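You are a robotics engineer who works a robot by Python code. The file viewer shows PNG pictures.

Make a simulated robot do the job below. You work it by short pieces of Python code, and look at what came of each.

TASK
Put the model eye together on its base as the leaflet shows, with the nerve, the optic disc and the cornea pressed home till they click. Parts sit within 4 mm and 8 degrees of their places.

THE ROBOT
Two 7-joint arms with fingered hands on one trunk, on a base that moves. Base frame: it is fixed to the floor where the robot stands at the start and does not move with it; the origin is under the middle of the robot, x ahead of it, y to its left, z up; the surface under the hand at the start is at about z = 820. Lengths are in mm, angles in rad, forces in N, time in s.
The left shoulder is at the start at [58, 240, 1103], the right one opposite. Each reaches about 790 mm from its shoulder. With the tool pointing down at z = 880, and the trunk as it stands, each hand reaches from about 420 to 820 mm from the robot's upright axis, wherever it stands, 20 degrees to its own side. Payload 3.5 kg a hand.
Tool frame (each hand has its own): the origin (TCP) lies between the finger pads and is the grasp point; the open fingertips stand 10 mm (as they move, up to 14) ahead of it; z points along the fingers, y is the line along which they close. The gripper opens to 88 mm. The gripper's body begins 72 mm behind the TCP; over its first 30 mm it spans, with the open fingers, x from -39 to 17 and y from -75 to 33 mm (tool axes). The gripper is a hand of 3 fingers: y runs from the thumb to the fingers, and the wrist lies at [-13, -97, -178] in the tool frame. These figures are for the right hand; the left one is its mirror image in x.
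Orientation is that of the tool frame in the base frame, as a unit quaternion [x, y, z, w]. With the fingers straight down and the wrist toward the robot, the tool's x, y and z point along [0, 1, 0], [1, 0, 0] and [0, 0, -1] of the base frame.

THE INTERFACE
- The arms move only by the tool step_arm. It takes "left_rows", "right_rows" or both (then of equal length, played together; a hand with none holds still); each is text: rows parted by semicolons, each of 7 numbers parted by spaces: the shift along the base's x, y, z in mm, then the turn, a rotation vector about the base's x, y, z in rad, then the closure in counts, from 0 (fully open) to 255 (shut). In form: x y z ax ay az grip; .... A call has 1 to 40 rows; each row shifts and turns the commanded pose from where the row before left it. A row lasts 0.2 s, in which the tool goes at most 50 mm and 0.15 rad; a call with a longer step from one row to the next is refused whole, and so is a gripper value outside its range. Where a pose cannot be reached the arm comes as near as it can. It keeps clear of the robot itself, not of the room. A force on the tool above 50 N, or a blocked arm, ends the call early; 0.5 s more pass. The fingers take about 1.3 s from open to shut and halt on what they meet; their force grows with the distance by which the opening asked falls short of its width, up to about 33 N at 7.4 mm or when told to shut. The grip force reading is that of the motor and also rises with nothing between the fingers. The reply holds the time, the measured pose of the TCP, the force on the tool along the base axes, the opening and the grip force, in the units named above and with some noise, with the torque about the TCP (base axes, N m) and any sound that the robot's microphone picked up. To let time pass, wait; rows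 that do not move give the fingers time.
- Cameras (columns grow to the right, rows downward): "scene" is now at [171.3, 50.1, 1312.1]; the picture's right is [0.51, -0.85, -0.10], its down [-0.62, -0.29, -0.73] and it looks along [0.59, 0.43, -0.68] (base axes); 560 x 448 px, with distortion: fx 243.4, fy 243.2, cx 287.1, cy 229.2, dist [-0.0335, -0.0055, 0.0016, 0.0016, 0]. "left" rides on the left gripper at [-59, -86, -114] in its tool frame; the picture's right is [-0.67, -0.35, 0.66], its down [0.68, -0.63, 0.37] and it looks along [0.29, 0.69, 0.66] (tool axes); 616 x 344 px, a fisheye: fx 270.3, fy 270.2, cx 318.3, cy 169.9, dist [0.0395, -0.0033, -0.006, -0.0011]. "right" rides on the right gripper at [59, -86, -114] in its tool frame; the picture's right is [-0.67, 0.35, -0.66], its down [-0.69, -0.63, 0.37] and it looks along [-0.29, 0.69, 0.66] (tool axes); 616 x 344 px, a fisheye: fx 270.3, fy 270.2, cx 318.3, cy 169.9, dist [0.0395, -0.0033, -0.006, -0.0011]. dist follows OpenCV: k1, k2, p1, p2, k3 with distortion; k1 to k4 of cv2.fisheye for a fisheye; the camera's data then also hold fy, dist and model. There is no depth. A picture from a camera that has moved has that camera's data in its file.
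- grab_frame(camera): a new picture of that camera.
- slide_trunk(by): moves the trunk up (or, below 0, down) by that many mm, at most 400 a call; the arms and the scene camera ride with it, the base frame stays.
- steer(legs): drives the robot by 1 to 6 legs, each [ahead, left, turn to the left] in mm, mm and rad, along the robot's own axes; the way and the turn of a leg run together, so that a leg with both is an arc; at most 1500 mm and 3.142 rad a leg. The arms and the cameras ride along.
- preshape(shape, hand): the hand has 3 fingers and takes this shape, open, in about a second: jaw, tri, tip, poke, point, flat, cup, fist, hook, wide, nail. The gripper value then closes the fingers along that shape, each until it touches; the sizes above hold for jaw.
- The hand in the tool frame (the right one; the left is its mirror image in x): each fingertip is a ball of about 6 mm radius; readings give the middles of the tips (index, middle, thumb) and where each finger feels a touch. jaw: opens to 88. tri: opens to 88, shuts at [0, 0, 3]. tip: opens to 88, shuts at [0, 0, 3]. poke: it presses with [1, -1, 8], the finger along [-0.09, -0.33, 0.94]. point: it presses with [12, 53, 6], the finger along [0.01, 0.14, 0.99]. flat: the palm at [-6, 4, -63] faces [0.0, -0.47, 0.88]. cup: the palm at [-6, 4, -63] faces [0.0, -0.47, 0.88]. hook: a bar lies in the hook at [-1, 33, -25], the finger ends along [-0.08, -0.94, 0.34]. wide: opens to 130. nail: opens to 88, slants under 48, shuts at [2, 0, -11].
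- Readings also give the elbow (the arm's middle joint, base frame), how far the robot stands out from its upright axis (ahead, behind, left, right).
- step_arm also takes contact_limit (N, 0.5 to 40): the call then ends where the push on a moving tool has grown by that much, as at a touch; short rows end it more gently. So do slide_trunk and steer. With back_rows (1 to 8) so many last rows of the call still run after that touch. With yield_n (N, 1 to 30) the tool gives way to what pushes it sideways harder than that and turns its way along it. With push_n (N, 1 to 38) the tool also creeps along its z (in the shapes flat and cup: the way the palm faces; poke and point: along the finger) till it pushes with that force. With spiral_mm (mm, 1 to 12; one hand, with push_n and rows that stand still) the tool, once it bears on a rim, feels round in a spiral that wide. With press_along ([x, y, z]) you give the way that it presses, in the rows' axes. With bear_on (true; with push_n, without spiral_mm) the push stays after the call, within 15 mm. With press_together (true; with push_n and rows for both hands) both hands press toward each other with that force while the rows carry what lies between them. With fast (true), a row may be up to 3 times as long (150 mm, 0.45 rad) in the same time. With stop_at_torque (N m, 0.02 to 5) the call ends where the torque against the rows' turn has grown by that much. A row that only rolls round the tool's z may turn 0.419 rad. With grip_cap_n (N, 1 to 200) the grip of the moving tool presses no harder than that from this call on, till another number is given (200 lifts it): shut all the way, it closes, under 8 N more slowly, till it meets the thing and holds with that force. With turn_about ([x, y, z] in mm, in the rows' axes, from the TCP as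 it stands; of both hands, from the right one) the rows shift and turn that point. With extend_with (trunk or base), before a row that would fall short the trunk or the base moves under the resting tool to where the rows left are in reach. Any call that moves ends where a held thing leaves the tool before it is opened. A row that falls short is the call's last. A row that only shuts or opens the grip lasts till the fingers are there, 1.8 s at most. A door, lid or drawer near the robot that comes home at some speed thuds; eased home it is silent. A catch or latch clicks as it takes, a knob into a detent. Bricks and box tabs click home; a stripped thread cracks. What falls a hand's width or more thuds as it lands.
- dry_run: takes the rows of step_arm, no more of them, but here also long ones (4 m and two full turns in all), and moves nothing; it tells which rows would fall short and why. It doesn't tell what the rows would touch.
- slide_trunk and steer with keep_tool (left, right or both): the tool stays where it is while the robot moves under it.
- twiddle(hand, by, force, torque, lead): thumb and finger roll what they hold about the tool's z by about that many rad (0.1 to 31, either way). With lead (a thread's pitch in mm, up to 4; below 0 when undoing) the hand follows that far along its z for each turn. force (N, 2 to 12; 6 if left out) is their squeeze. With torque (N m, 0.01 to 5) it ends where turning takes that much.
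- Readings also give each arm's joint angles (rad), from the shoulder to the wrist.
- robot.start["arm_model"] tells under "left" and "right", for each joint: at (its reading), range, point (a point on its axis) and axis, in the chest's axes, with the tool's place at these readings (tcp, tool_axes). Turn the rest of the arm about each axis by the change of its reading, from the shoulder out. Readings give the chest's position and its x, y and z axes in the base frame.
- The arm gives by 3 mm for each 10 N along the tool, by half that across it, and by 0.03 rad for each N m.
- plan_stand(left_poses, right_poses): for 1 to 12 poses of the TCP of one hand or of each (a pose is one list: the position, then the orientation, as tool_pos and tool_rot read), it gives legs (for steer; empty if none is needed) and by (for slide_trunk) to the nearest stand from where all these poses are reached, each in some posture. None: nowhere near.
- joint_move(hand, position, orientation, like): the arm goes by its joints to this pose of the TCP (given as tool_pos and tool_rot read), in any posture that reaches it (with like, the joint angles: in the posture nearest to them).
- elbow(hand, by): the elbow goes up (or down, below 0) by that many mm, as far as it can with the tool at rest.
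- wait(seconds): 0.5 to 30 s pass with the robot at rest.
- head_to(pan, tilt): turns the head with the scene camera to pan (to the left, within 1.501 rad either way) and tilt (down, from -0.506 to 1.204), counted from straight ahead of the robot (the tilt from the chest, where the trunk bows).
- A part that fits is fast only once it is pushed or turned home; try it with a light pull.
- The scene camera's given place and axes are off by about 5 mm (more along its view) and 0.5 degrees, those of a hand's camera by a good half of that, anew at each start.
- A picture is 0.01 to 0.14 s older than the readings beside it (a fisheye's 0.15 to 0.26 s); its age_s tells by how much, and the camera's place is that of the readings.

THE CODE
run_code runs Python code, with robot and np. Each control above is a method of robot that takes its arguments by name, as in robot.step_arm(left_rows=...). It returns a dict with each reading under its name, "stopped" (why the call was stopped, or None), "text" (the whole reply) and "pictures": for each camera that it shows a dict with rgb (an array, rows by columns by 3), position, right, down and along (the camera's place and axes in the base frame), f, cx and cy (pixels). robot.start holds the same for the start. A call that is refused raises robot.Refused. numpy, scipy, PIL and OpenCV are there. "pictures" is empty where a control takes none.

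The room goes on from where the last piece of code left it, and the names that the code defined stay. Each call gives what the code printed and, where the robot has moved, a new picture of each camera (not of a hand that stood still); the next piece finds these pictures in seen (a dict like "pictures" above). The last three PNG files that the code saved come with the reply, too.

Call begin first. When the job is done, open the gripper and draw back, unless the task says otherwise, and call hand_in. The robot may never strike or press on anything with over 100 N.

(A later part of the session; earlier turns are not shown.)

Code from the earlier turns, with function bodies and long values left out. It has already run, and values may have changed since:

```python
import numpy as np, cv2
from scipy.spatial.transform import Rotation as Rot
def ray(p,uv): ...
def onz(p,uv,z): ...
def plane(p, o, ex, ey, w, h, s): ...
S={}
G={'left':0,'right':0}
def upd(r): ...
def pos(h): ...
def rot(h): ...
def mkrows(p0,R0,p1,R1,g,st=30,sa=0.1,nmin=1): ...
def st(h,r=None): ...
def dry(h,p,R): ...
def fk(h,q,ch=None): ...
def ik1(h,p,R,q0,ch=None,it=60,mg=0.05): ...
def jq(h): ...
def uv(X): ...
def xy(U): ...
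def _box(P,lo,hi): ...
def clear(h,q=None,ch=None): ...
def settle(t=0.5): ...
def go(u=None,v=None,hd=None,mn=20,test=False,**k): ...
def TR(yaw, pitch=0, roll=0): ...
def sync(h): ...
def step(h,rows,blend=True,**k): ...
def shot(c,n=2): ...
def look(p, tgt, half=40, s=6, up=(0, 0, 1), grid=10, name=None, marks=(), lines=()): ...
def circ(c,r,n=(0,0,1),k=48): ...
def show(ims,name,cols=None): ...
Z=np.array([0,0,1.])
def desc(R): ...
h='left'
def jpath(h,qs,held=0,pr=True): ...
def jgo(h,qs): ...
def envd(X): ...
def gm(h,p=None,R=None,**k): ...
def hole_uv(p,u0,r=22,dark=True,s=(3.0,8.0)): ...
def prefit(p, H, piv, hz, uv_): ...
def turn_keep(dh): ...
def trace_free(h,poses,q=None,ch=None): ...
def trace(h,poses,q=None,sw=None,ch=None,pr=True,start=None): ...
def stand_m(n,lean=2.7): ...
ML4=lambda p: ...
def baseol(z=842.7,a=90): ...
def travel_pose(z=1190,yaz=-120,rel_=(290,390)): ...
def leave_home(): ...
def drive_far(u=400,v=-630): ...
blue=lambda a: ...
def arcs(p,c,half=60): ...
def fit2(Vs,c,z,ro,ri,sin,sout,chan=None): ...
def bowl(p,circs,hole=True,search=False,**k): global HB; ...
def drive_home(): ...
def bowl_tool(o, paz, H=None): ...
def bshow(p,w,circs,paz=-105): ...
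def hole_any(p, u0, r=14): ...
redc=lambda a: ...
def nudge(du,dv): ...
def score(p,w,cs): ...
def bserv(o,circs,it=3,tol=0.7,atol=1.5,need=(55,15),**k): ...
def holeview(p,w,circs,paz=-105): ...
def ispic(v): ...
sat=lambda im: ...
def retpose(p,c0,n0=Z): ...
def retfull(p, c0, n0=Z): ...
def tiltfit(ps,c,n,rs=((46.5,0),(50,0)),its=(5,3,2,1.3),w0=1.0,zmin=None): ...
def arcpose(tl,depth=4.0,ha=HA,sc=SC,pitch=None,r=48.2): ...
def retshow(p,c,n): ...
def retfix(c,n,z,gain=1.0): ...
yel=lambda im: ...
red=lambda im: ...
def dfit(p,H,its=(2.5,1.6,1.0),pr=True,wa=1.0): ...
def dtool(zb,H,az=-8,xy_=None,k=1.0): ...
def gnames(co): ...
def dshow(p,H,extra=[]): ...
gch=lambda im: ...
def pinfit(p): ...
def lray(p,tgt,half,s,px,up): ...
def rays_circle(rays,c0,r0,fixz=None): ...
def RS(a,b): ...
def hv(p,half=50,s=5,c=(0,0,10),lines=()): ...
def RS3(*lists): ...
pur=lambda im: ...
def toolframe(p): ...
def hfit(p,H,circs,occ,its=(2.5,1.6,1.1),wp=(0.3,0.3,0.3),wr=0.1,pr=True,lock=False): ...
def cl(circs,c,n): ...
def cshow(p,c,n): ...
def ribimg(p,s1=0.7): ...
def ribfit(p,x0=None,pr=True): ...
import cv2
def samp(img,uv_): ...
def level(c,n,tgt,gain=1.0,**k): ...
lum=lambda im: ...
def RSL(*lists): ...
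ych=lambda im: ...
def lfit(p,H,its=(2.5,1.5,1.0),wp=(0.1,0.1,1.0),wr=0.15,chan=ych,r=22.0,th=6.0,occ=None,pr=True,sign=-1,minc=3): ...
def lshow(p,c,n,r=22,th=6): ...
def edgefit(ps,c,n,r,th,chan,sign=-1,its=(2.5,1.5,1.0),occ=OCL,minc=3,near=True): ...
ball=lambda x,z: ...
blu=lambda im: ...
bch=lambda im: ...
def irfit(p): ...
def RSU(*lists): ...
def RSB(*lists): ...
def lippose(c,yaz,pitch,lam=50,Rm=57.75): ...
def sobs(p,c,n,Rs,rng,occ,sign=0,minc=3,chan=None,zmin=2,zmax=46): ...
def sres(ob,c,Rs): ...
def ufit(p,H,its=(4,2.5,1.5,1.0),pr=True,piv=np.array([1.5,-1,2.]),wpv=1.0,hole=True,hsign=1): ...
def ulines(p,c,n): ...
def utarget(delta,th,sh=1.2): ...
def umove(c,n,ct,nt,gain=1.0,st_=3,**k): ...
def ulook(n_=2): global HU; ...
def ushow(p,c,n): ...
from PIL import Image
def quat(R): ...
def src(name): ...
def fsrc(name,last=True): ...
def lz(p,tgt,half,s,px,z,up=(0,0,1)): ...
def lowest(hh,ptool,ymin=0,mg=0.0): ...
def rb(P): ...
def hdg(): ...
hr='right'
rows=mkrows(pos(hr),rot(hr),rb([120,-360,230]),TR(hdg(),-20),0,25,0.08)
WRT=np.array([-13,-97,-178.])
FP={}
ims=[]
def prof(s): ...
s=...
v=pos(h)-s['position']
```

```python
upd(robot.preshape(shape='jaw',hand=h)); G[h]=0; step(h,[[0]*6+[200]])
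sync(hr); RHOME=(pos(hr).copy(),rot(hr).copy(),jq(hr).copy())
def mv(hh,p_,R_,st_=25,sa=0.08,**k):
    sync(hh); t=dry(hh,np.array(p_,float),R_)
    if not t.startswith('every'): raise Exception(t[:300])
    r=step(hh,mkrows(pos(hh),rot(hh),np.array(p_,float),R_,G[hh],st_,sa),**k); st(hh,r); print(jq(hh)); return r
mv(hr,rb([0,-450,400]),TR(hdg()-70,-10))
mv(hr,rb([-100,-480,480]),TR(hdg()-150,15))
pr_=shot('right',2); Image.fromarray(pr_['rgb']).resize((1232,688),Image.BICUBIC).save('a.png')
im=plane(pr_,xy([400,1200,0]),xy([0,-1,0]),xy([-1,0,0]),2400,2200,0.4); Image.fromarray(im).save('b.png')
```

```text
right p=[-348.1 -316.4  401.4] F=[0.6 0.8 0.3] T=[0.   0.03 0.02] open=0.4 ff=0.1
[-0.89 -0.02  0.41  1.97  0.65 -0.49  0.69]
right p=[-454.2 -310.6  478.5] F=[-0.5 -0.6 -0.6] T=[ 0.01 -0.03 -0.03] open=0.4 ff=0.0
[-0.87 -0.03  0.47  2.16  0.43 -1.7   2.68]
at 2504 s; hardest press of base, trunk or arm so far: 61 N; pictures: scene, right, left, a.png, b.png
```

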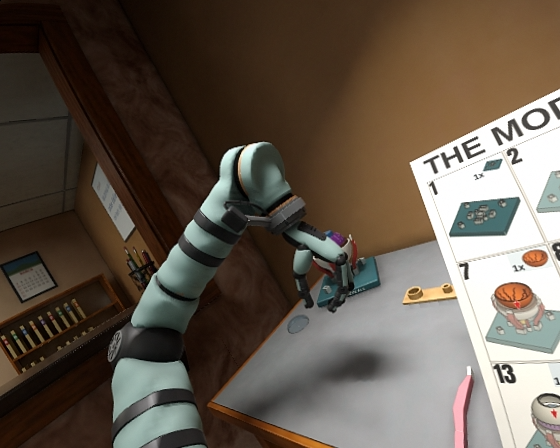

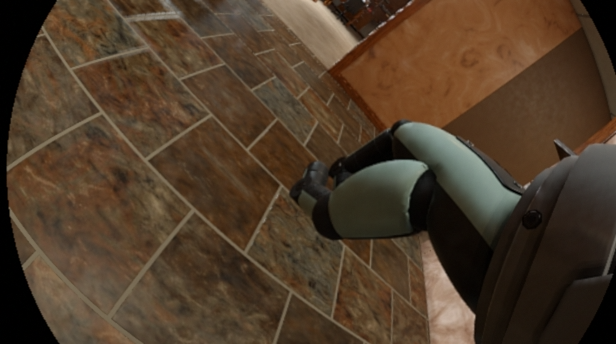

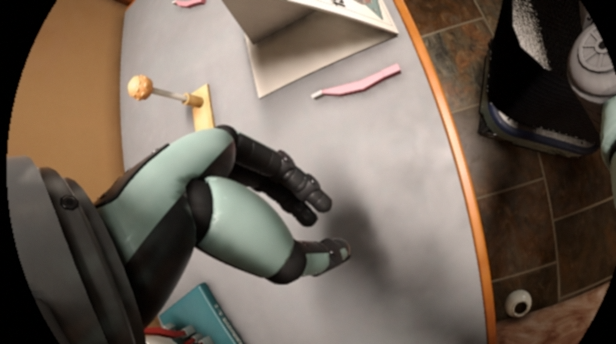

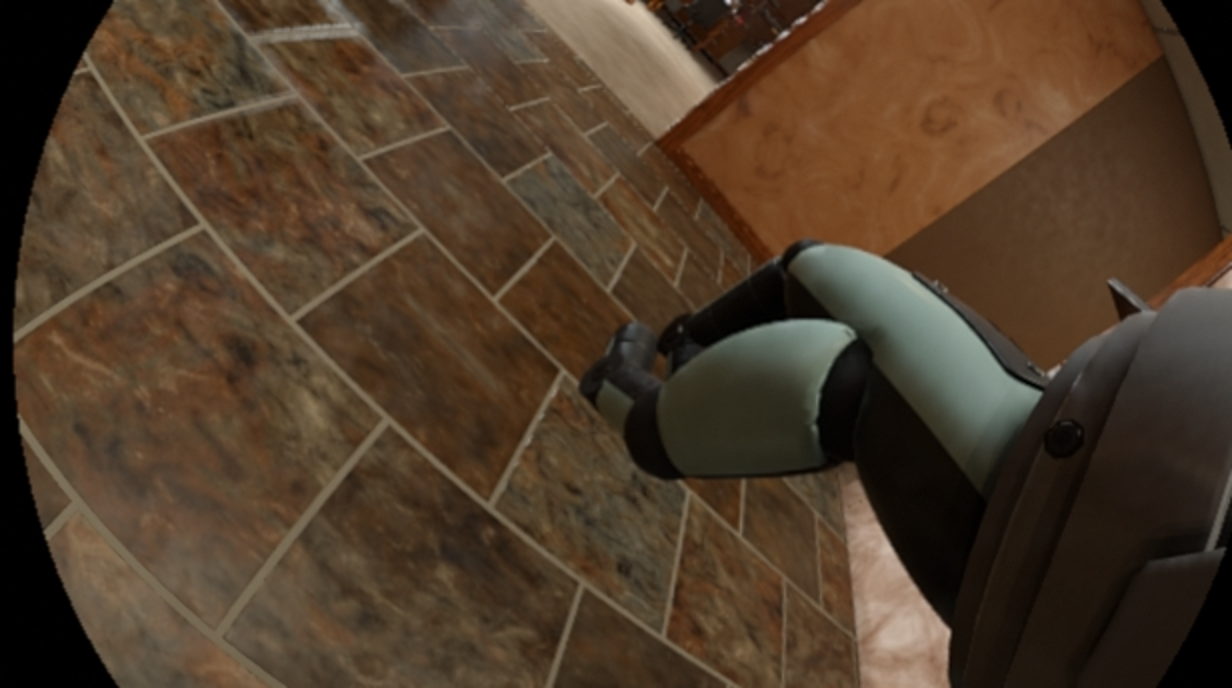

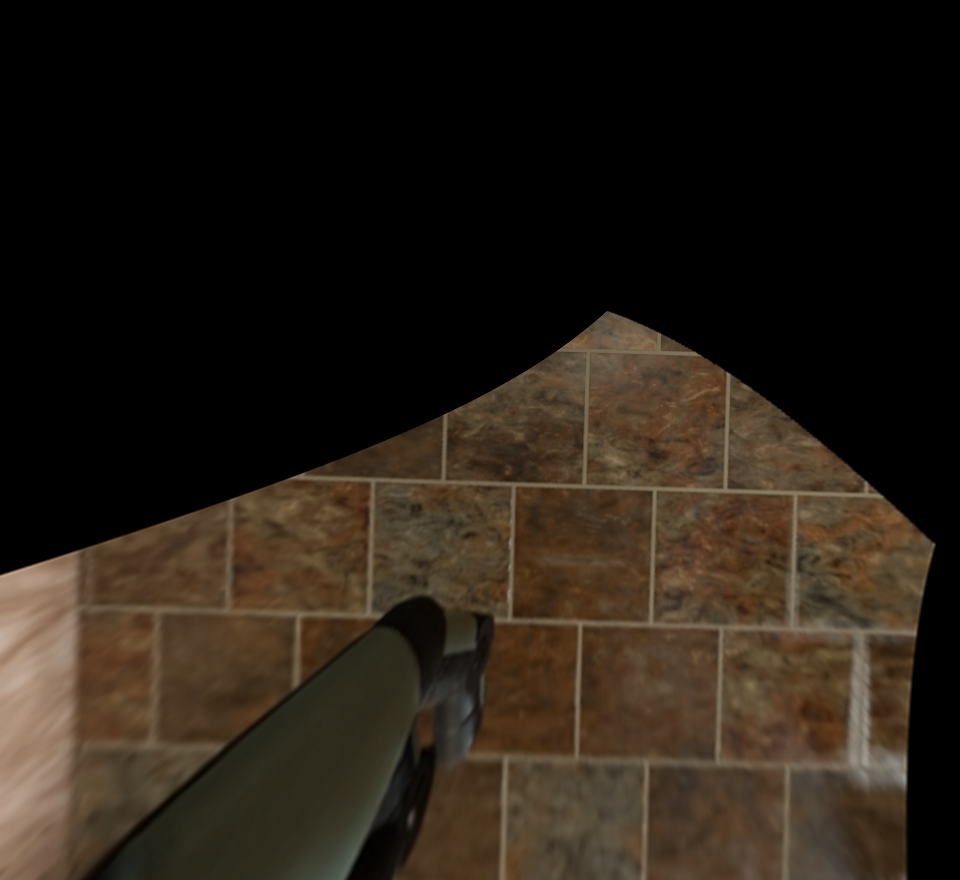

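```python
mv(hr,rb([0,-450,400]),TR(hdg()-70,-10)); mv(hr,rb([100,-350,260]),TR(hdg(),-15))
_envd3=envd
def envd(X):
    d=_envd3(X); U=uv(np.atleast_2d(X)); d['lwall']=968-0.032*U[:,0]-U[:,1]; d['floor']=U[:,2]
    d['tleg']=_box(U,[330,535,0],[420,625,800])
    return d
go(u=-560,v=150); sync(h)
q,e=ik1(h,rb([250,400,330]),TR(hdg(),-30),[0.3,0.2,0,1.4,0,0,0]); print(q,e,fk(h,q)[2][3],fk(h,q)[2][5])
q2,e=ik1(h,rb([250,400,330]),TR(hdg(),-30),[0.3,0.2,0,1.4,-1.5,1.0,1.5]); print(q2,e)
print(jq(h),jq(hr)); print(jpath(h,[q]))
```

```text
right p=[-348.3 -317.2  399.9] F=[-1.3  0.4  0. ] T=[-0.01  0.    0.  ] open=0.4 ff=0.0
[-0.99  0.51  0.    1.96 -0.42 -0.49  2.21]
right p=[-218.  -262.6  261.9] F=[0.2 0.2 0.9] T=[-0.01  0.   -0.02] open=0.4 ff=0.1
[-0.4   0.76 -0.5   1.66 -0.77 -0.36  1.69]
way [-560.    150.    -29.97] {}
at [-561.85  146.85  -29.79]
[-0.21  0.65  0.04  1.89  0.9  -1.17  0.44] 3.610816530245333e-05 [-419.18  451.31  679.48] [-193.02  352.47  532.41]
[-0.21  0.69  0.03  1.88 -2.81  1.13  2.95] 0.025776781568251778
[ 1.17  2.23 -0.09  1.69 -1.78  2.42  2.01] [-0.4   0.75 -0.5   1.66 -0.77 -0.36  1.69]
  to [-202.16  342.36  330.  ] y az -21 z az 159 el -60 dev 301 zmin 330 {'ledge': 393, 'lwall': 602, 'bwall': 719, 'door': 860, 'leaf': 196, 'easel': 387, 'table': 145, 'gland': 430, 'eye': 572, 'm270': 622, 'm0': 685, 'm90': 625, 'm180': 555, 'floor': 330, 'tleg': 349} ('table', 127) m 0.62
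('table', 127)
at 2515 s; hardest press of base, trunk or arm so far: 61 N; pictures: scene, right, left
```

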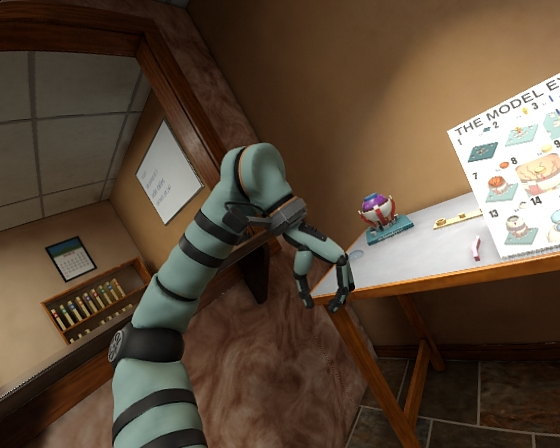

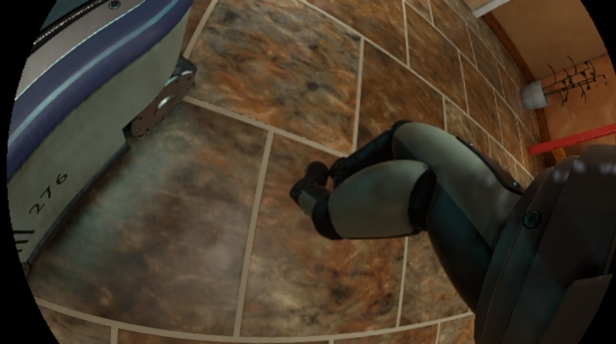

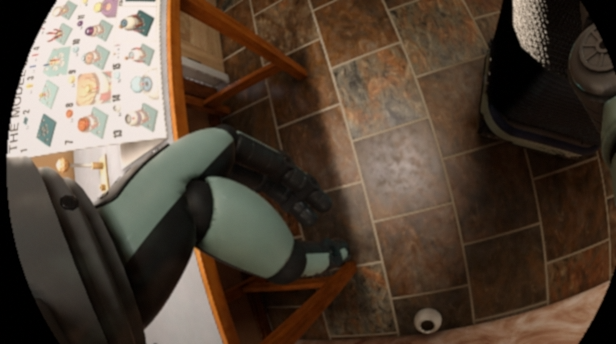

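```python
q0=jq(h); qt=np.array([-0.2,0.6,0.04,1.75,0.9,-1.05,0.44])
qs=[q0+(qt-q0)*t for t in (0.33,0.66,1.0)]
print(jpath(h,qs)); jgo(h,qs)
go(hd=-2); upd(robot.head_to(pan=0.9,tilt=0.1)); s5=shot('scene',2); p5=shot('left',2)
Image.fromarray(s5['rgb']).resize((1120,896),Image.BICUBIC).save('a.png')
```

```text
to [ 67.09 139.42 797.18] y az -101 z az -82 el -65 dev 17 zmin 797 {'ledge': 393, 'lwall': 673, 'bwall': 802, 'door': 921, 'leaf': 225, 'easel': 418, 'table': 202, 'gland': 507, 'eye': 663, 'm270': 713, 'm0': 776, 'm90': 711, 'm180': 646, 'floor': 797, 'tleg': 420} ('ledge', 139) m 0.80
  to [154.86 206.74 594.79] y az -42 z az -38 el -46 dev 46 zmin 595 {'ledge': 600, 'lwall': 782, 'bwall': 706, 'door': 856, 'leaf': 188, 'easel': 380, 'table': 132, 'gland': 417, 'eye': 558, 'm270': 603, 'm0': 670, 'm90': 615, 'm180': 541, 'floor': 594, 'tleg': 383} ('table', 113) m 0.78
  to [-218.98  353.9   296.35] y az -13 z az 171 el -59 dev 88 zmin 296 {'ledge': 660, 'lwall': 589, 'bwall': 706, 'door': 880, 'leaf': 270, 'easel': 429, 'table': 180, 'gland': 421, 'eye': 552, 'm270': 601, 'm0': 665, 'm90': 605, 'm180': 535, 'floor': 296, 'tleg': 328} ('table', 113) m 0.76
('table', 113)
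left p=[ 66.4 138.9 797.2] F=[-0.1  0.6 -0.2] T=[0.   0.   0.02] open=18.6 ff=0.1
[0.693, 1.731, -0.026, 1.723, -0.86, 1.264, 1.489] [-153.8, 459.7, 899.0]
left p=[155.8 207.5 589.9] F=[0.6 0.3 0. ] T=[-0.02  0.03 -0.03] open=18.6 ff=0.1
[0.264, 1.15, 0.003, 1.73, -0.087, 0.138, 1.042] [-229.7, 474.9, 724.6]
left p=[-217.9  352.8  297.2] F=[-0.6  0.3 -1. ] T=[ 0.02 -0.04  0.  ] open=18.6 ff=0.1
[-0.206, 0.618, 0.03, 1.765, 0.902, -1.049, 0.464] [-422.6, 444.2, 670.5]
way [-561.65  146.82   -2.  ] {}
at [-562.11  147.1    -2.46]
at 2525 s; hardest press of base, trunk or arm so far: 61 N; pictures: scene, right, left, a.png
```

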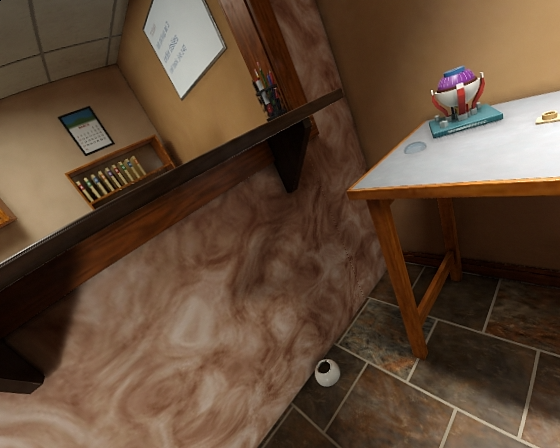

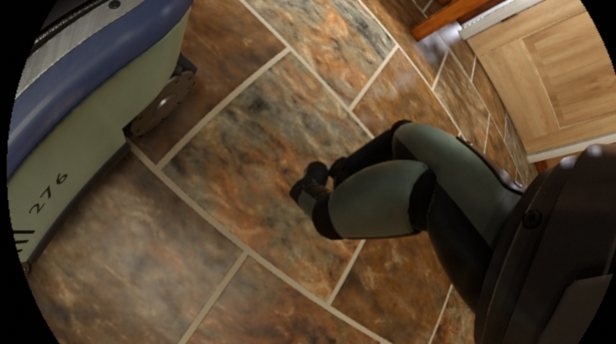

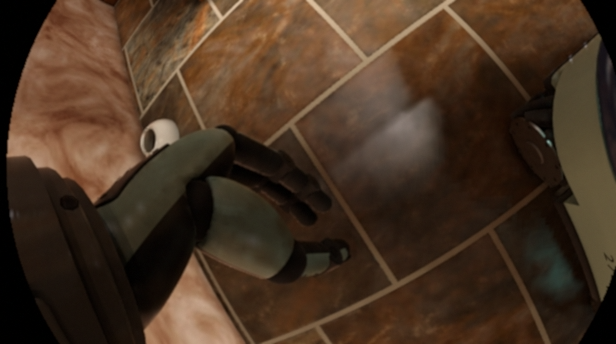

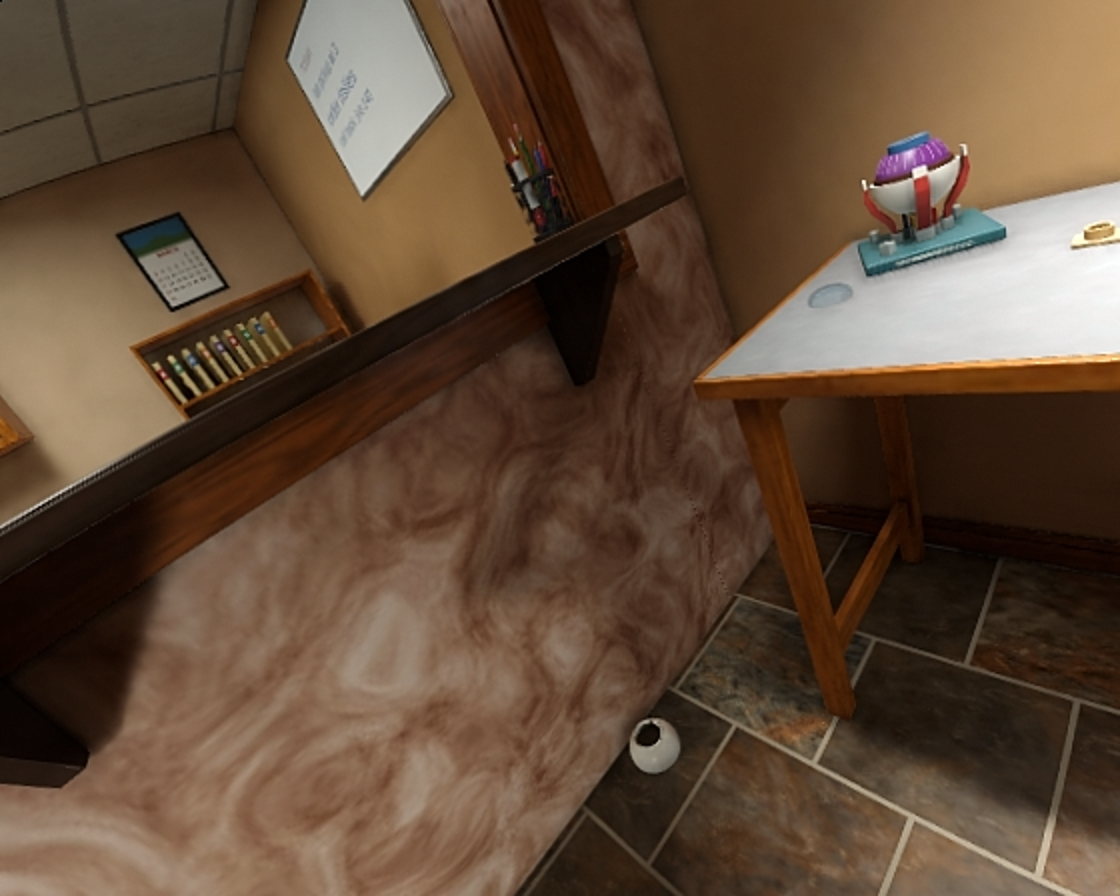

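```python
def onv(p,px,v0,sl=-0.032):
    o=uv(p['position']); r=uv(ray(p,px)); t=(v0+sl*o[0]-o[1])/(r[1]-sl*r[0]); return o+t*r
print(uv(s5['position']))
for nm,px in (('c1 tip',(582,383)),('c1 top wall',(537,280)),('c2 tip',(88,752)),('c2 tip2',(62,787)),('c2 up',(10,680)),('trim low',(300,490))):
    print(nm,onv(s5,(px[0]/2,px[1]/2),968))
for nm,px in (('ledge end top',(683,178)),('ledge end bot',(688,196)),('edge top',(200,417)),('edge bot',(200,455)),('edge top2',(5,528)),('edge bot2',(5,580)),('c1 front',(620,238))):
    print(nm,[onv(s5,(px[0]/2,px[1]/2),v_).round() for v_ in (700,740)])
print('dome',uv(onz(s5,(649/2,734/2),49)),'leg',uv(onz(s5,(843/2,715/2),0)))
```

```text
[-221.2   207.34 1078.9 ]
c1 tip [383.41 955.73 798.35]
c1 top wall [ 386.57  955.63 1015.6 ]
c2 tip [-519.66  984.63  805.39]
c2 tip2 [-563.99  986.05  791.08]
c2 up [-513.36  984.43  929.96]
trim low [-148.45  972.75  924.34]
ledge end top [array([ 514.,  684., 1068.]), array([ 573.,  722., 1067.])]
ledge end bot [array([ 512.,  684., 1041.]), array([ 571.,  722., 1038.])]
edge top [array([-200.,  706., 1074.]), array([-199.,  746., 1074.])]
edge bot [array([-218.,  707., 1048.]), array([-218.,  747., 1045.])]
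edge top2 [array([-345.,  711., 1073.]), array([-355.,  751., 1072.])]
edge bot2 [array([-368.,  712., 1043.]), array([-380.,  752., 1040.])]
c1 front [array([ 336.,  689., 1034.]), array([ 380.,  728., 1031.])]
dome [ 93.87 896.8   49.  ] leg [351.21 573.76   0.  ]
at 2525 s; hardest press of base, trunk or arm so far: 61 N; pictures: none, as the robot has not moved
```

```python
_envd4=envd
def envd(X):
    d=_envd4(X); U=uv(np.atleast_2d(X))
    d['corb']=np.minimum(_box(U,[340,700,780],[430,1000,1050]),_box(U,[-590,720,780],[-500,1000,1050])); return d
sync(h); mv(h,rb([170,350,240]),TR(hdg(),-35))
go(u=-200,v=300); upd(robot.head_to(pan=0.6,tilt=0.6)); go(u=-85,v=470)
sync(h); p6=shot('left',3); DM=xy([92,903,49])
print(uv(pos(h)),S['stands out'],S['chest position'])
show([look(p6,DM,90,5,up=xy([1,0,0]),lines=[circ(DM*[1,1,0]+50.6*Z,32.3),circ(DM*[1,1,0],60)])],'a.png')
```

```text
left p=[-448.2  422.8  240.4] F=[ 0.2 -0.5 -0.2] T=[-0.03 -0.03  0.01] open=18.6 ff=0.1
[-0.2   0.47 -0.13  1.65  0.63 -0.96  0.39]
way [-200.    300.     -2.46] {}
at [-200.18  299.18   -2.18]
way [-85.   470.    -2.18] {'llwall': 59}
at [-89.97 466.5   -2.01]
[ 94.11 808.12 240.8 ] [392.0, 253.0, 438.0, 508.0] [-33.8, 461.9, 883.8]
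at 2532 s; hardest press of base, trunk or arm so far: 61 N; pictures: scene, right, left, a.png
```

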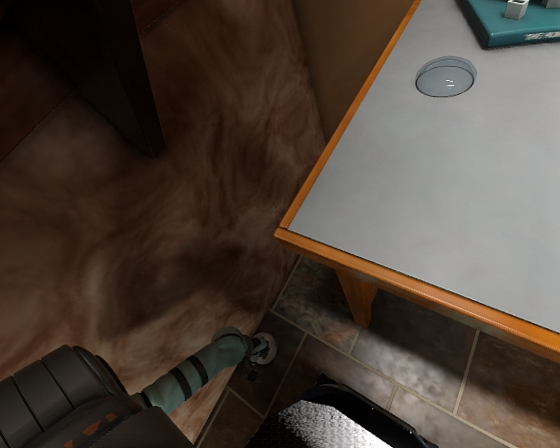

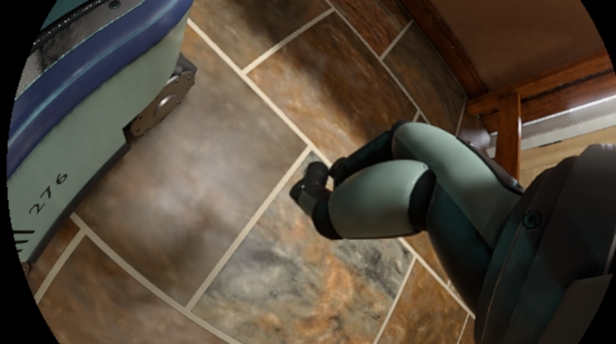

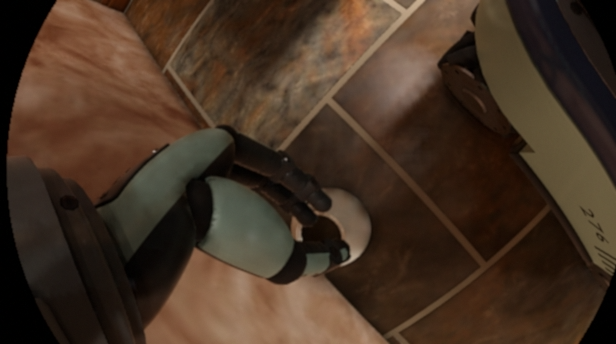

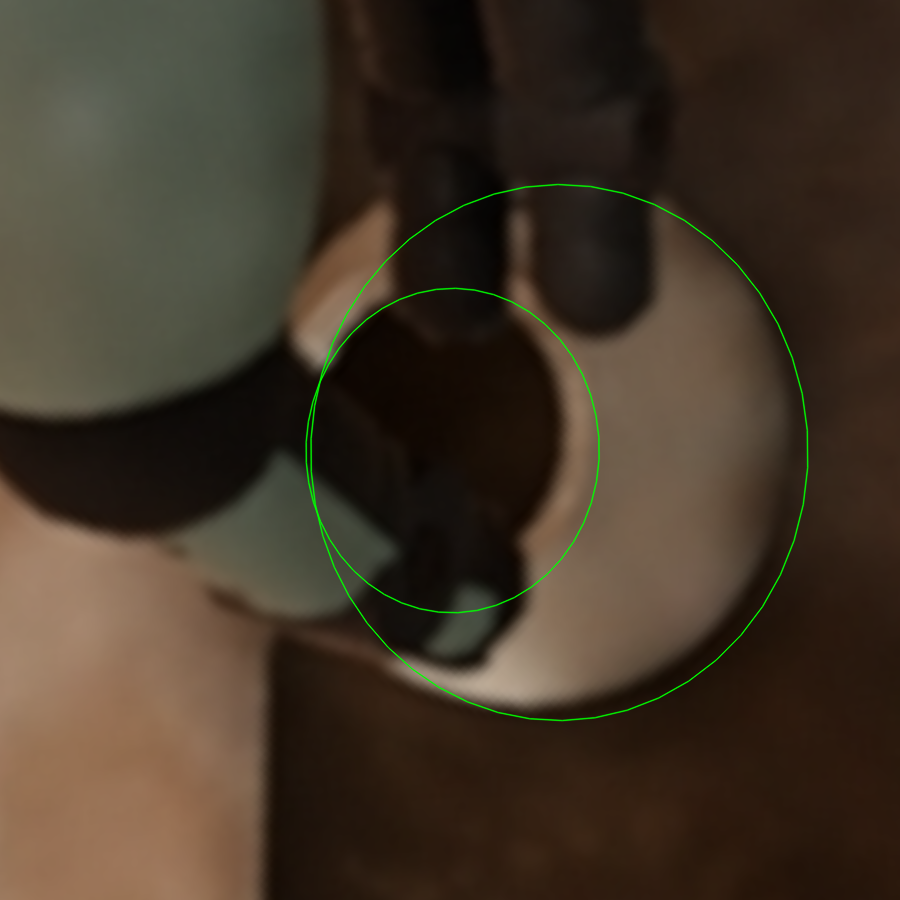

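```python
WL=np.array([13,-97,-178.])
def shoulder(): return fk(h,jq(h))[2][1]
def tippose(P,tip,yaw,extra=0,sh=None):
    # hand pose that puts tool point tip at P, wrist on the shoulder-P line; extra: more pitch (deg, negative = hook up)
    sh=shoulder() if sh is None else sh; P=np.array(P,float); d=(P-sh)/np.linalg.norm(P-sh); w=np.array(tip,float)-WL
    R0=TR(yaw,-np.degrees(np.arctan2(w[1],w[2]))); w=R0@w/np.linalg.norm(w); a=np.cross(w,d); R1=Rot.from_rotvec(a/np.linalg.norm(a)*np.arcsin(np.linalg.norm(a))).as_matrix()@R0
    R1=Rot.from_rotvec(-R1[:,0]*np.radians(extra)).as_matrix()@R1
    return P-R1@np.array(tip,float),R1
def tips(): return np.array(S['left_fingertips'])@rot(h).T+pos(h)
upd(robot.preshape(shape='cup',hand=h)); G[h]=0; step(h,[[0]*6+[200]]); print(S['left_fingertips'])
TM=np.array(S['left_fingertips'][1])
print(desc(tippose(rb([170,340,100]),TM,hdg(),-10)[1]),desc(tippose(rb([170,340,100]),TM,hdg(),0)[1]))
p_,R_=tippose(rb([170,330,80]),TM,hdg()); mv(h,p_,R_)
print(uv(tips()),uv(S['left_elbow']),S['stands out'],S['chest position'],clear(h))
p6=shot('left',3)
show([look(p6,DM,90,5,up=xy([1,0,0]),lines=[circ(DM*[1,1,0]+50.6*Z,32.3),circ(DM*[1,1,0],60)])],'a.png')
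```

```text
[[-12.7, 58.0, -2.7], [8.1, 63.4, 2.3], [-45.0, 34.1, -29.6]]
y az 18 z az -180 el -39 y az 15 z az 177 el -48
left p=[-77.7 772.9 121.2] F=[0.  0.7 0.1] T=[0.03 0.01 0.  ] open=12.9 ff=0.1
[ 0.08  0.23 -0.18  0.97  0.17 -0.66  0.45]
[[ 90.07 765.78  84.91]
 [ 92.   787.28  78.44]
 [ 86.32 729.92 116.25]] [-22.26 764.99 585.8 ] [393.0, 253.0, 361.0, 508.0] [-33.7, 461.6, 883.8] {'ledge': 87, 'lwall': 136, 'bwall': 759, 'door': 1278, 'leaf': 571, 'easel': 722, 'table': 171, 'gland': 739, 'eye': 578, 'm270': 671, 'm0': 676, 'm90': 585, 'm180': 579, 'floor': 195, 'tleg': 199, 'corb': 191}
at 2537 s; hardest press of base, trunk or arm so far: 61 N; pictures: scene, left, a.png
```

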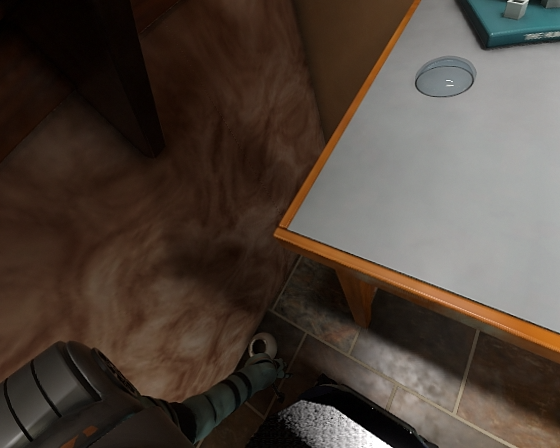

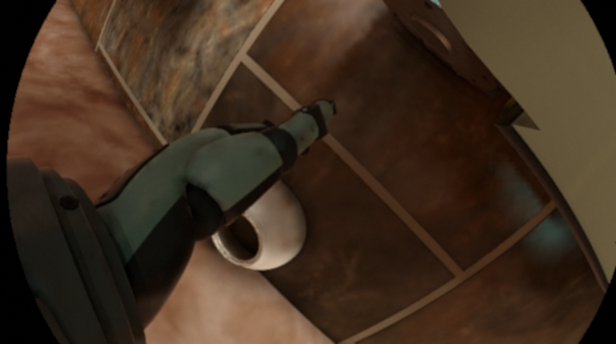

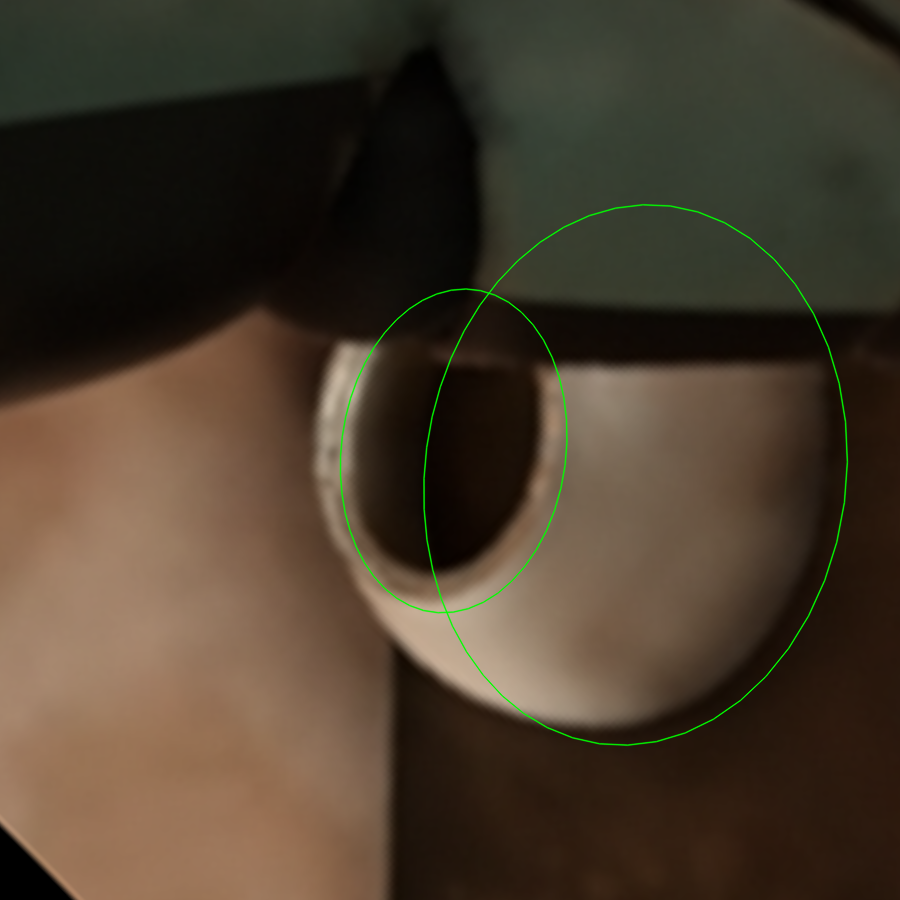

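```python
upd(robot.head_to(pan=0.35,tilt=0.9))
step(h,[[0]*6+[130]]); TM=np.array(S['left_fingertips'][1]); print(S['left_fingertips'])
go(u=-82,v=510); go(v=550); sync(h)
print(uv(shoulder()),uv(tips()),S['hardest press of base, trunk or arm so far'])
DM=xy([95.5,907,0])
p_,R_=tippose(DM+xy([0,10,72]),TM,hdg()); mv(h,p_,R_,st_=10,contact_limit=5)
print(uv(tips()),uv(S['left_elbow']),min(clear(h).items(),key=lambda x:x[1]))
def dshow(c=None,up=None):
    c=DM if c is None else c
    p=shot('left',3); s=shot('scene',3); L=[circ(c+50.6*Z,32.3),circ(c,60)]; up=xy([1,0,0]) if up is None else up
    show([look(p,c+45*Z,90,4.5,up=up,lines=L,marks=tips()),look(s,c+45*Z,130,3.115,lines=L,marks=tips())],'a.png'); return p,s
p6,s6=dshow()
```

```text
[[-15.0, 71.1, -10.6], [7.8, 77.9, -5.6], [-44.5, 32.4, -29.3]]
way [-82.   510.    -2.01] {}
at [-78.89 507.68  -2.18]
way [-78.89 550.    -2.18] {'llwall': 53}
at [-80.99 546.89  -2.01]
[ 88.1  784.43 864.45] [[111.26 850.2   80.77]
 [113.93 873.81  75.61]
 [ 93.07 816.36 116.  ]] 61 N
left p=[-105.1  895.3  120.5] F=[-1.2  0.7 -0.1] T=[-0.01 -0.05 -0.01] open=30.2 ff=0.1
[ 0.11  0.27 -0.15  0.89  0.2  -0.69  0.44]
[[ 93.77 891.95  75.79]
 [ 95.9  915.85  71.86]
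 [ 78.27 855.9  110.1 ]] [ -5.16 861.5  585.6 ] ('lwall', 32)
at 2544 s; hardest press of base, trunk or arm so far: 61 N; pictures: scene, right, left, a.png
```

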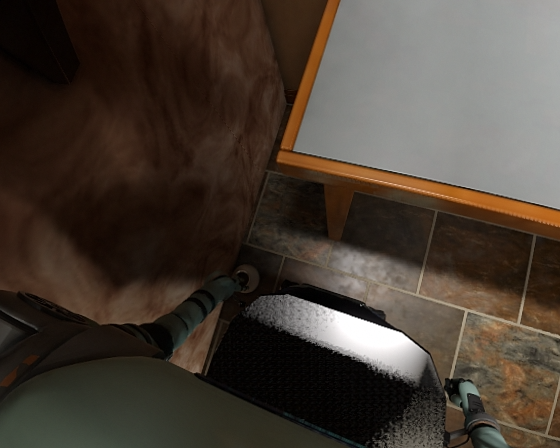

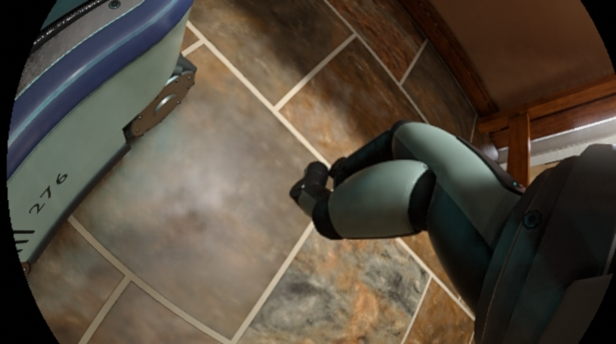

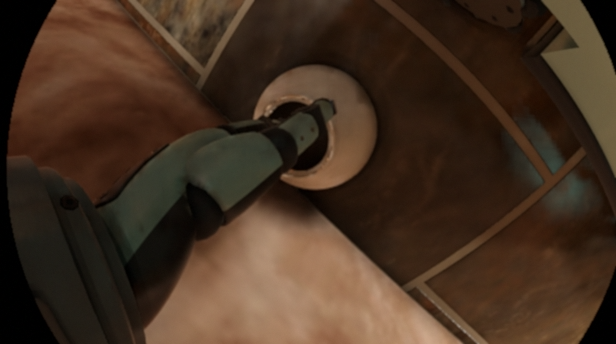

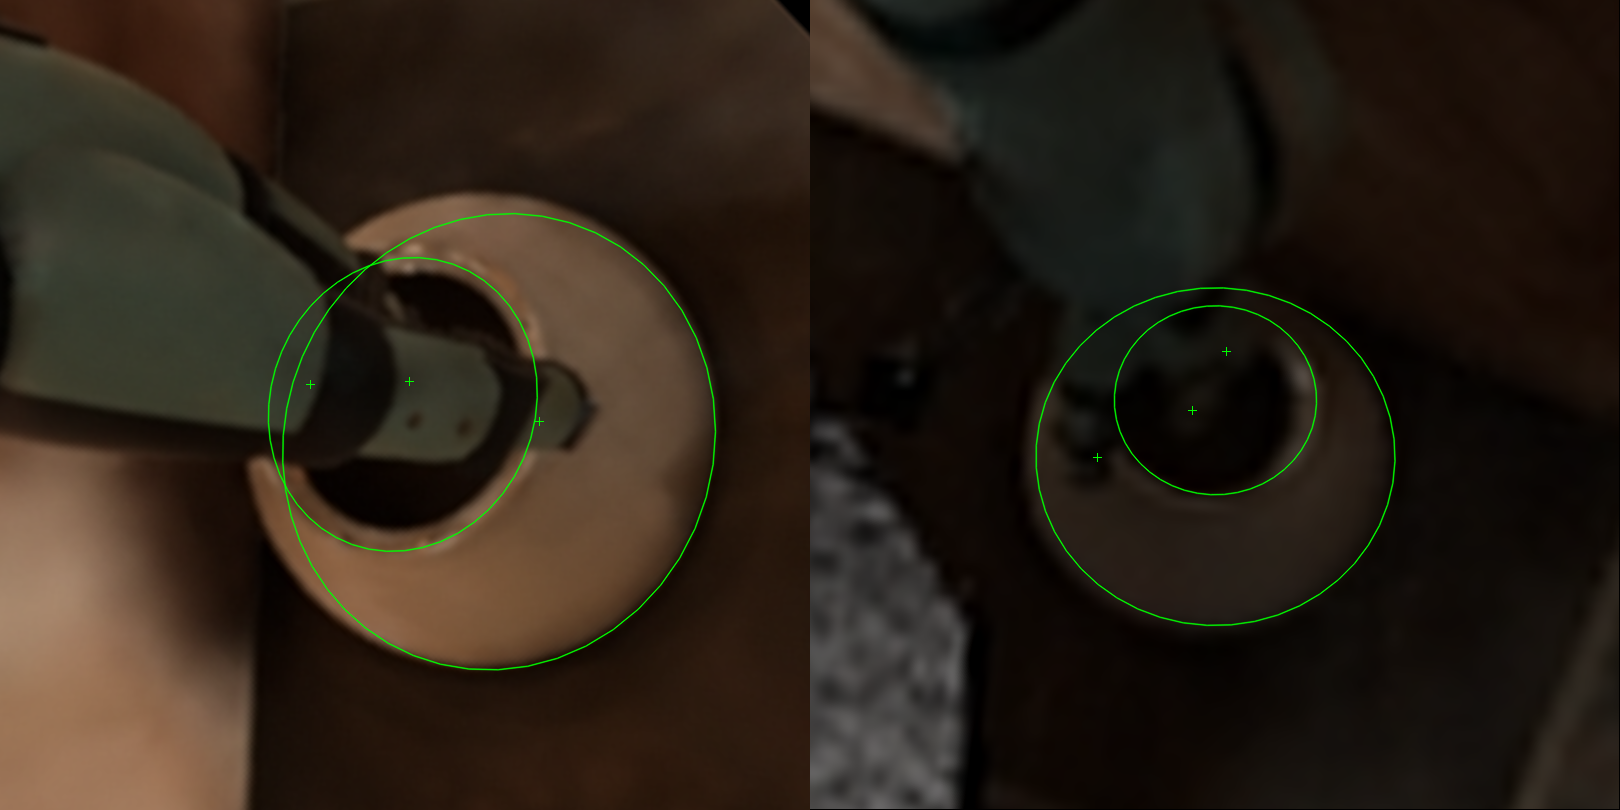

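```python
DM=xy([97,907,0])
p_,R_=tippose(DM+xy([0,10,41]),TM,hdg()); print(dry(h,p_,R_)[:200])
mv(h,p_,R_,st_=6,contact_limit=4); settle(); print(uv(tips()),S['left_mean force'],S['chest position'],min(clear(h).items(),key=lambda x:x[1]))
p6,s6=dshow()
```

```text
every row is in reach
left fingertips at the last pose, as now bent (base frame): [[-45.0, 898.0, 46.0], [-46.0, 922.0, 42.0], [-54.0, 860.0, 80.0]]
left p=[-103.2  897.3   91. ] F=[-0.3  0.1 -0.1] T=[ 0.   -0.02  0.  ] open=30.2 ff=0.1
[ 0.31  0.24 -0.2   0.47  0.19 -0.44  0.37]
[[ 95.7  893.07  45.91]
 [ 97.79 916.92  41.69]
 [ 80.55 857.42  80.8 ]] [0.25, -0.12, -0.12] [-39.2, 546.9, 884.4] ('lwall', 30)
at 2547 s; hardest press of base, trunk or arm so far: 61 N; pictures: scene, left, a.png
```

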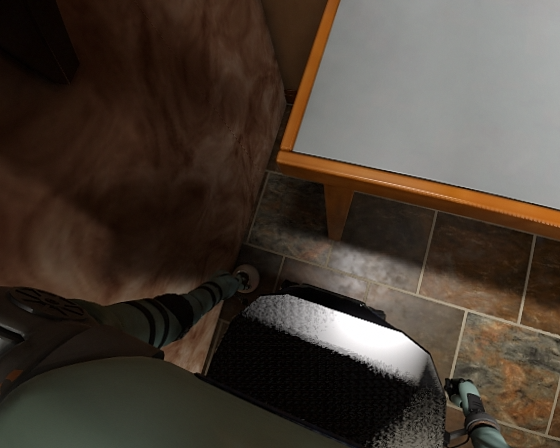

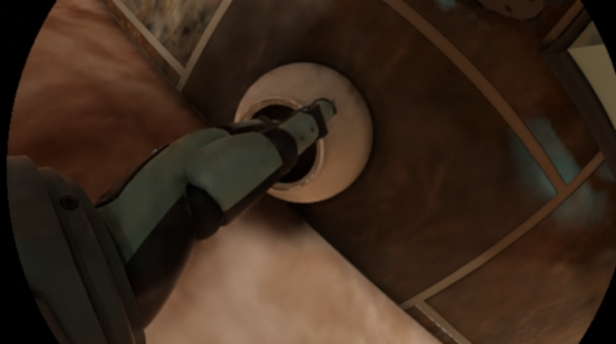

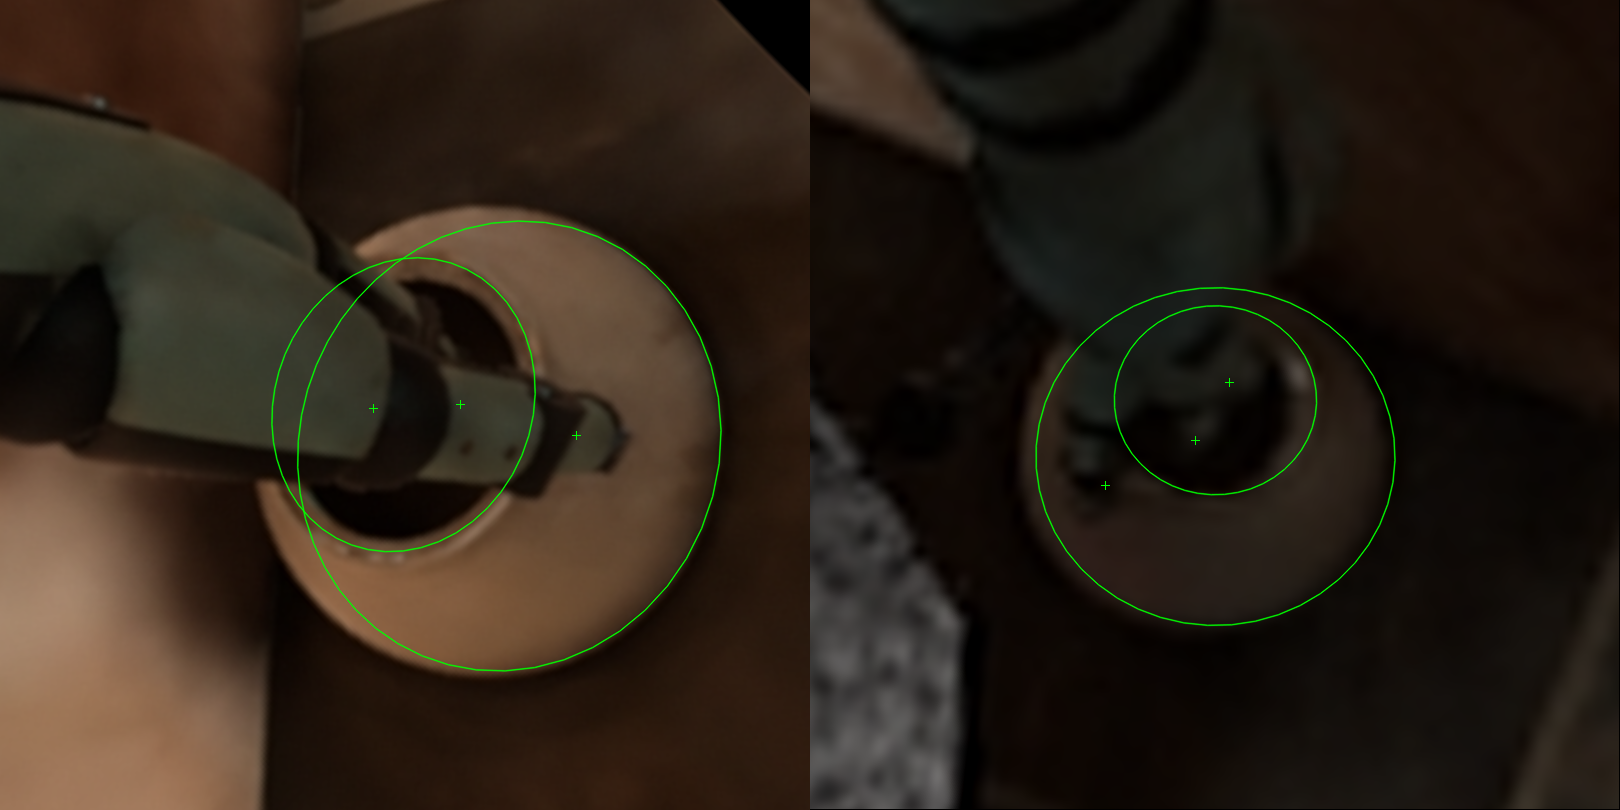

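```python
p_,R_=tippose(DM+xy([0,-35,35]),TM,hdg()); print(dry(h,p_,R_)[:200])
mv(h,p_,R_,st_=6,contact_limit=5); settle(); print(uv(tips()),S['left_mean force'],S['left_touch'],S['chest position'])
DM=xy([97,uv(tips()[0])[1]+23.5,0])
p6,s6=dshow()
```

```text
every row is in reach
left fingertips at the last pose, as now bent (base frame): [[-38.0, 854.0, 40.0], [-40.0, 878.0, 35.0], [-48.0, 818.0, 76.0]]
left p=[-97.2 856.1  85. ] F=[ 0.1 -0.3  0.8] T=[ 0.04 -0.02 -0.01] open=30.1 ff=0.1
[ 0.32  0.18 -0.2   0.46  0.15 -0.44  0.41]
[[ 95.08 849.97  40.27]
 [ 97.03 873.64  35.08]
 [ 80.1  815.69  76.57]] [0.03, 0.34, -0.05] [[-7.8, 8.6, 10.4], None, None] [-39.1, 546.8, 884.4]
at 2551 s; hardest press of base, trunk or arm so far: 61 N; pictures: scene, left, a.png
```

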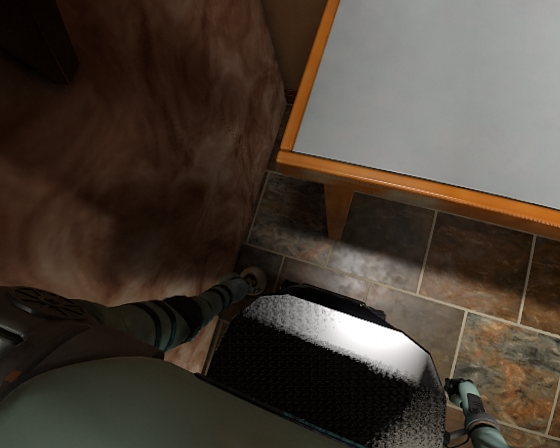

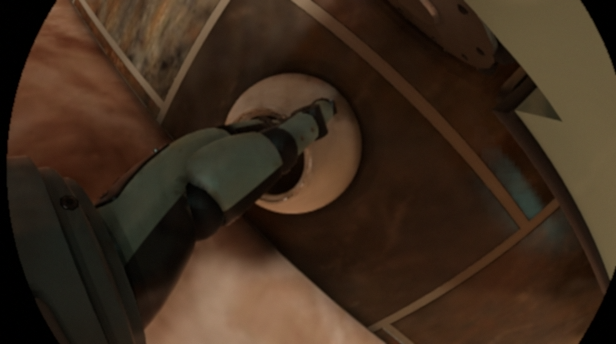

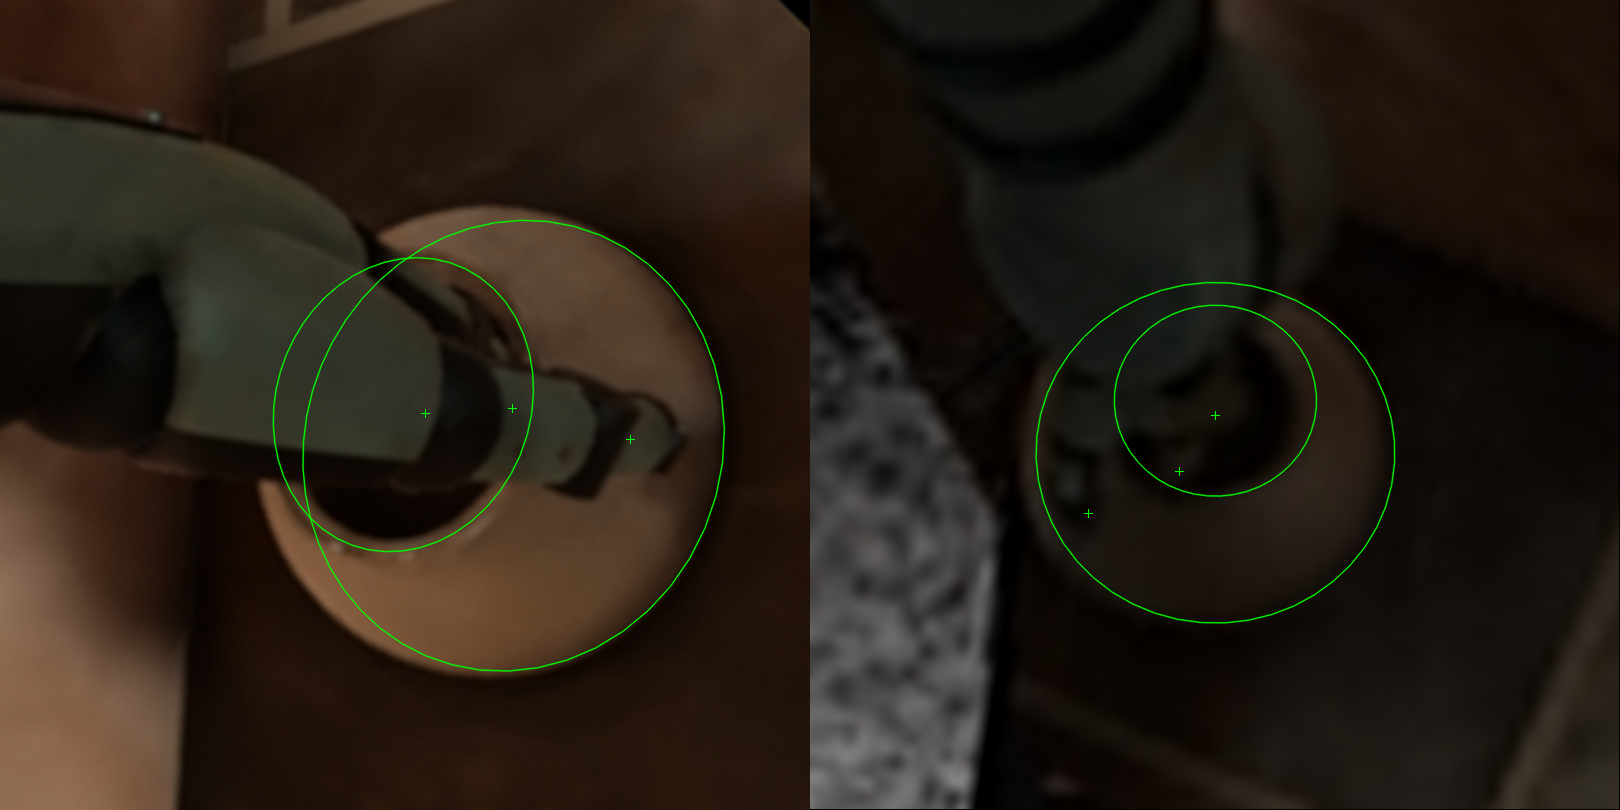

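```python
go(v=400,contact_limit=6); sync(h); settle(); print(uv(tips()),S['left_mean force'])
DM=xy([*(uv(tips()[0])[:2]+[2,25]),0]); p6,s6=dshow()
```

```text
way [-81.   400.    -2.01] {'llwall': 66}
at [-80.9  402.9   -2.12]
[[ 95.23 702.79  40.89]
 [ 97.26 726.46  35.74]
 [ 80.23 668.49  77.18]] [0.02, -0.15, -0.05]
at 2558 s; hardest press of base, trunk or arm so far: 61 N; pictures: scene, right, left, a.png
```

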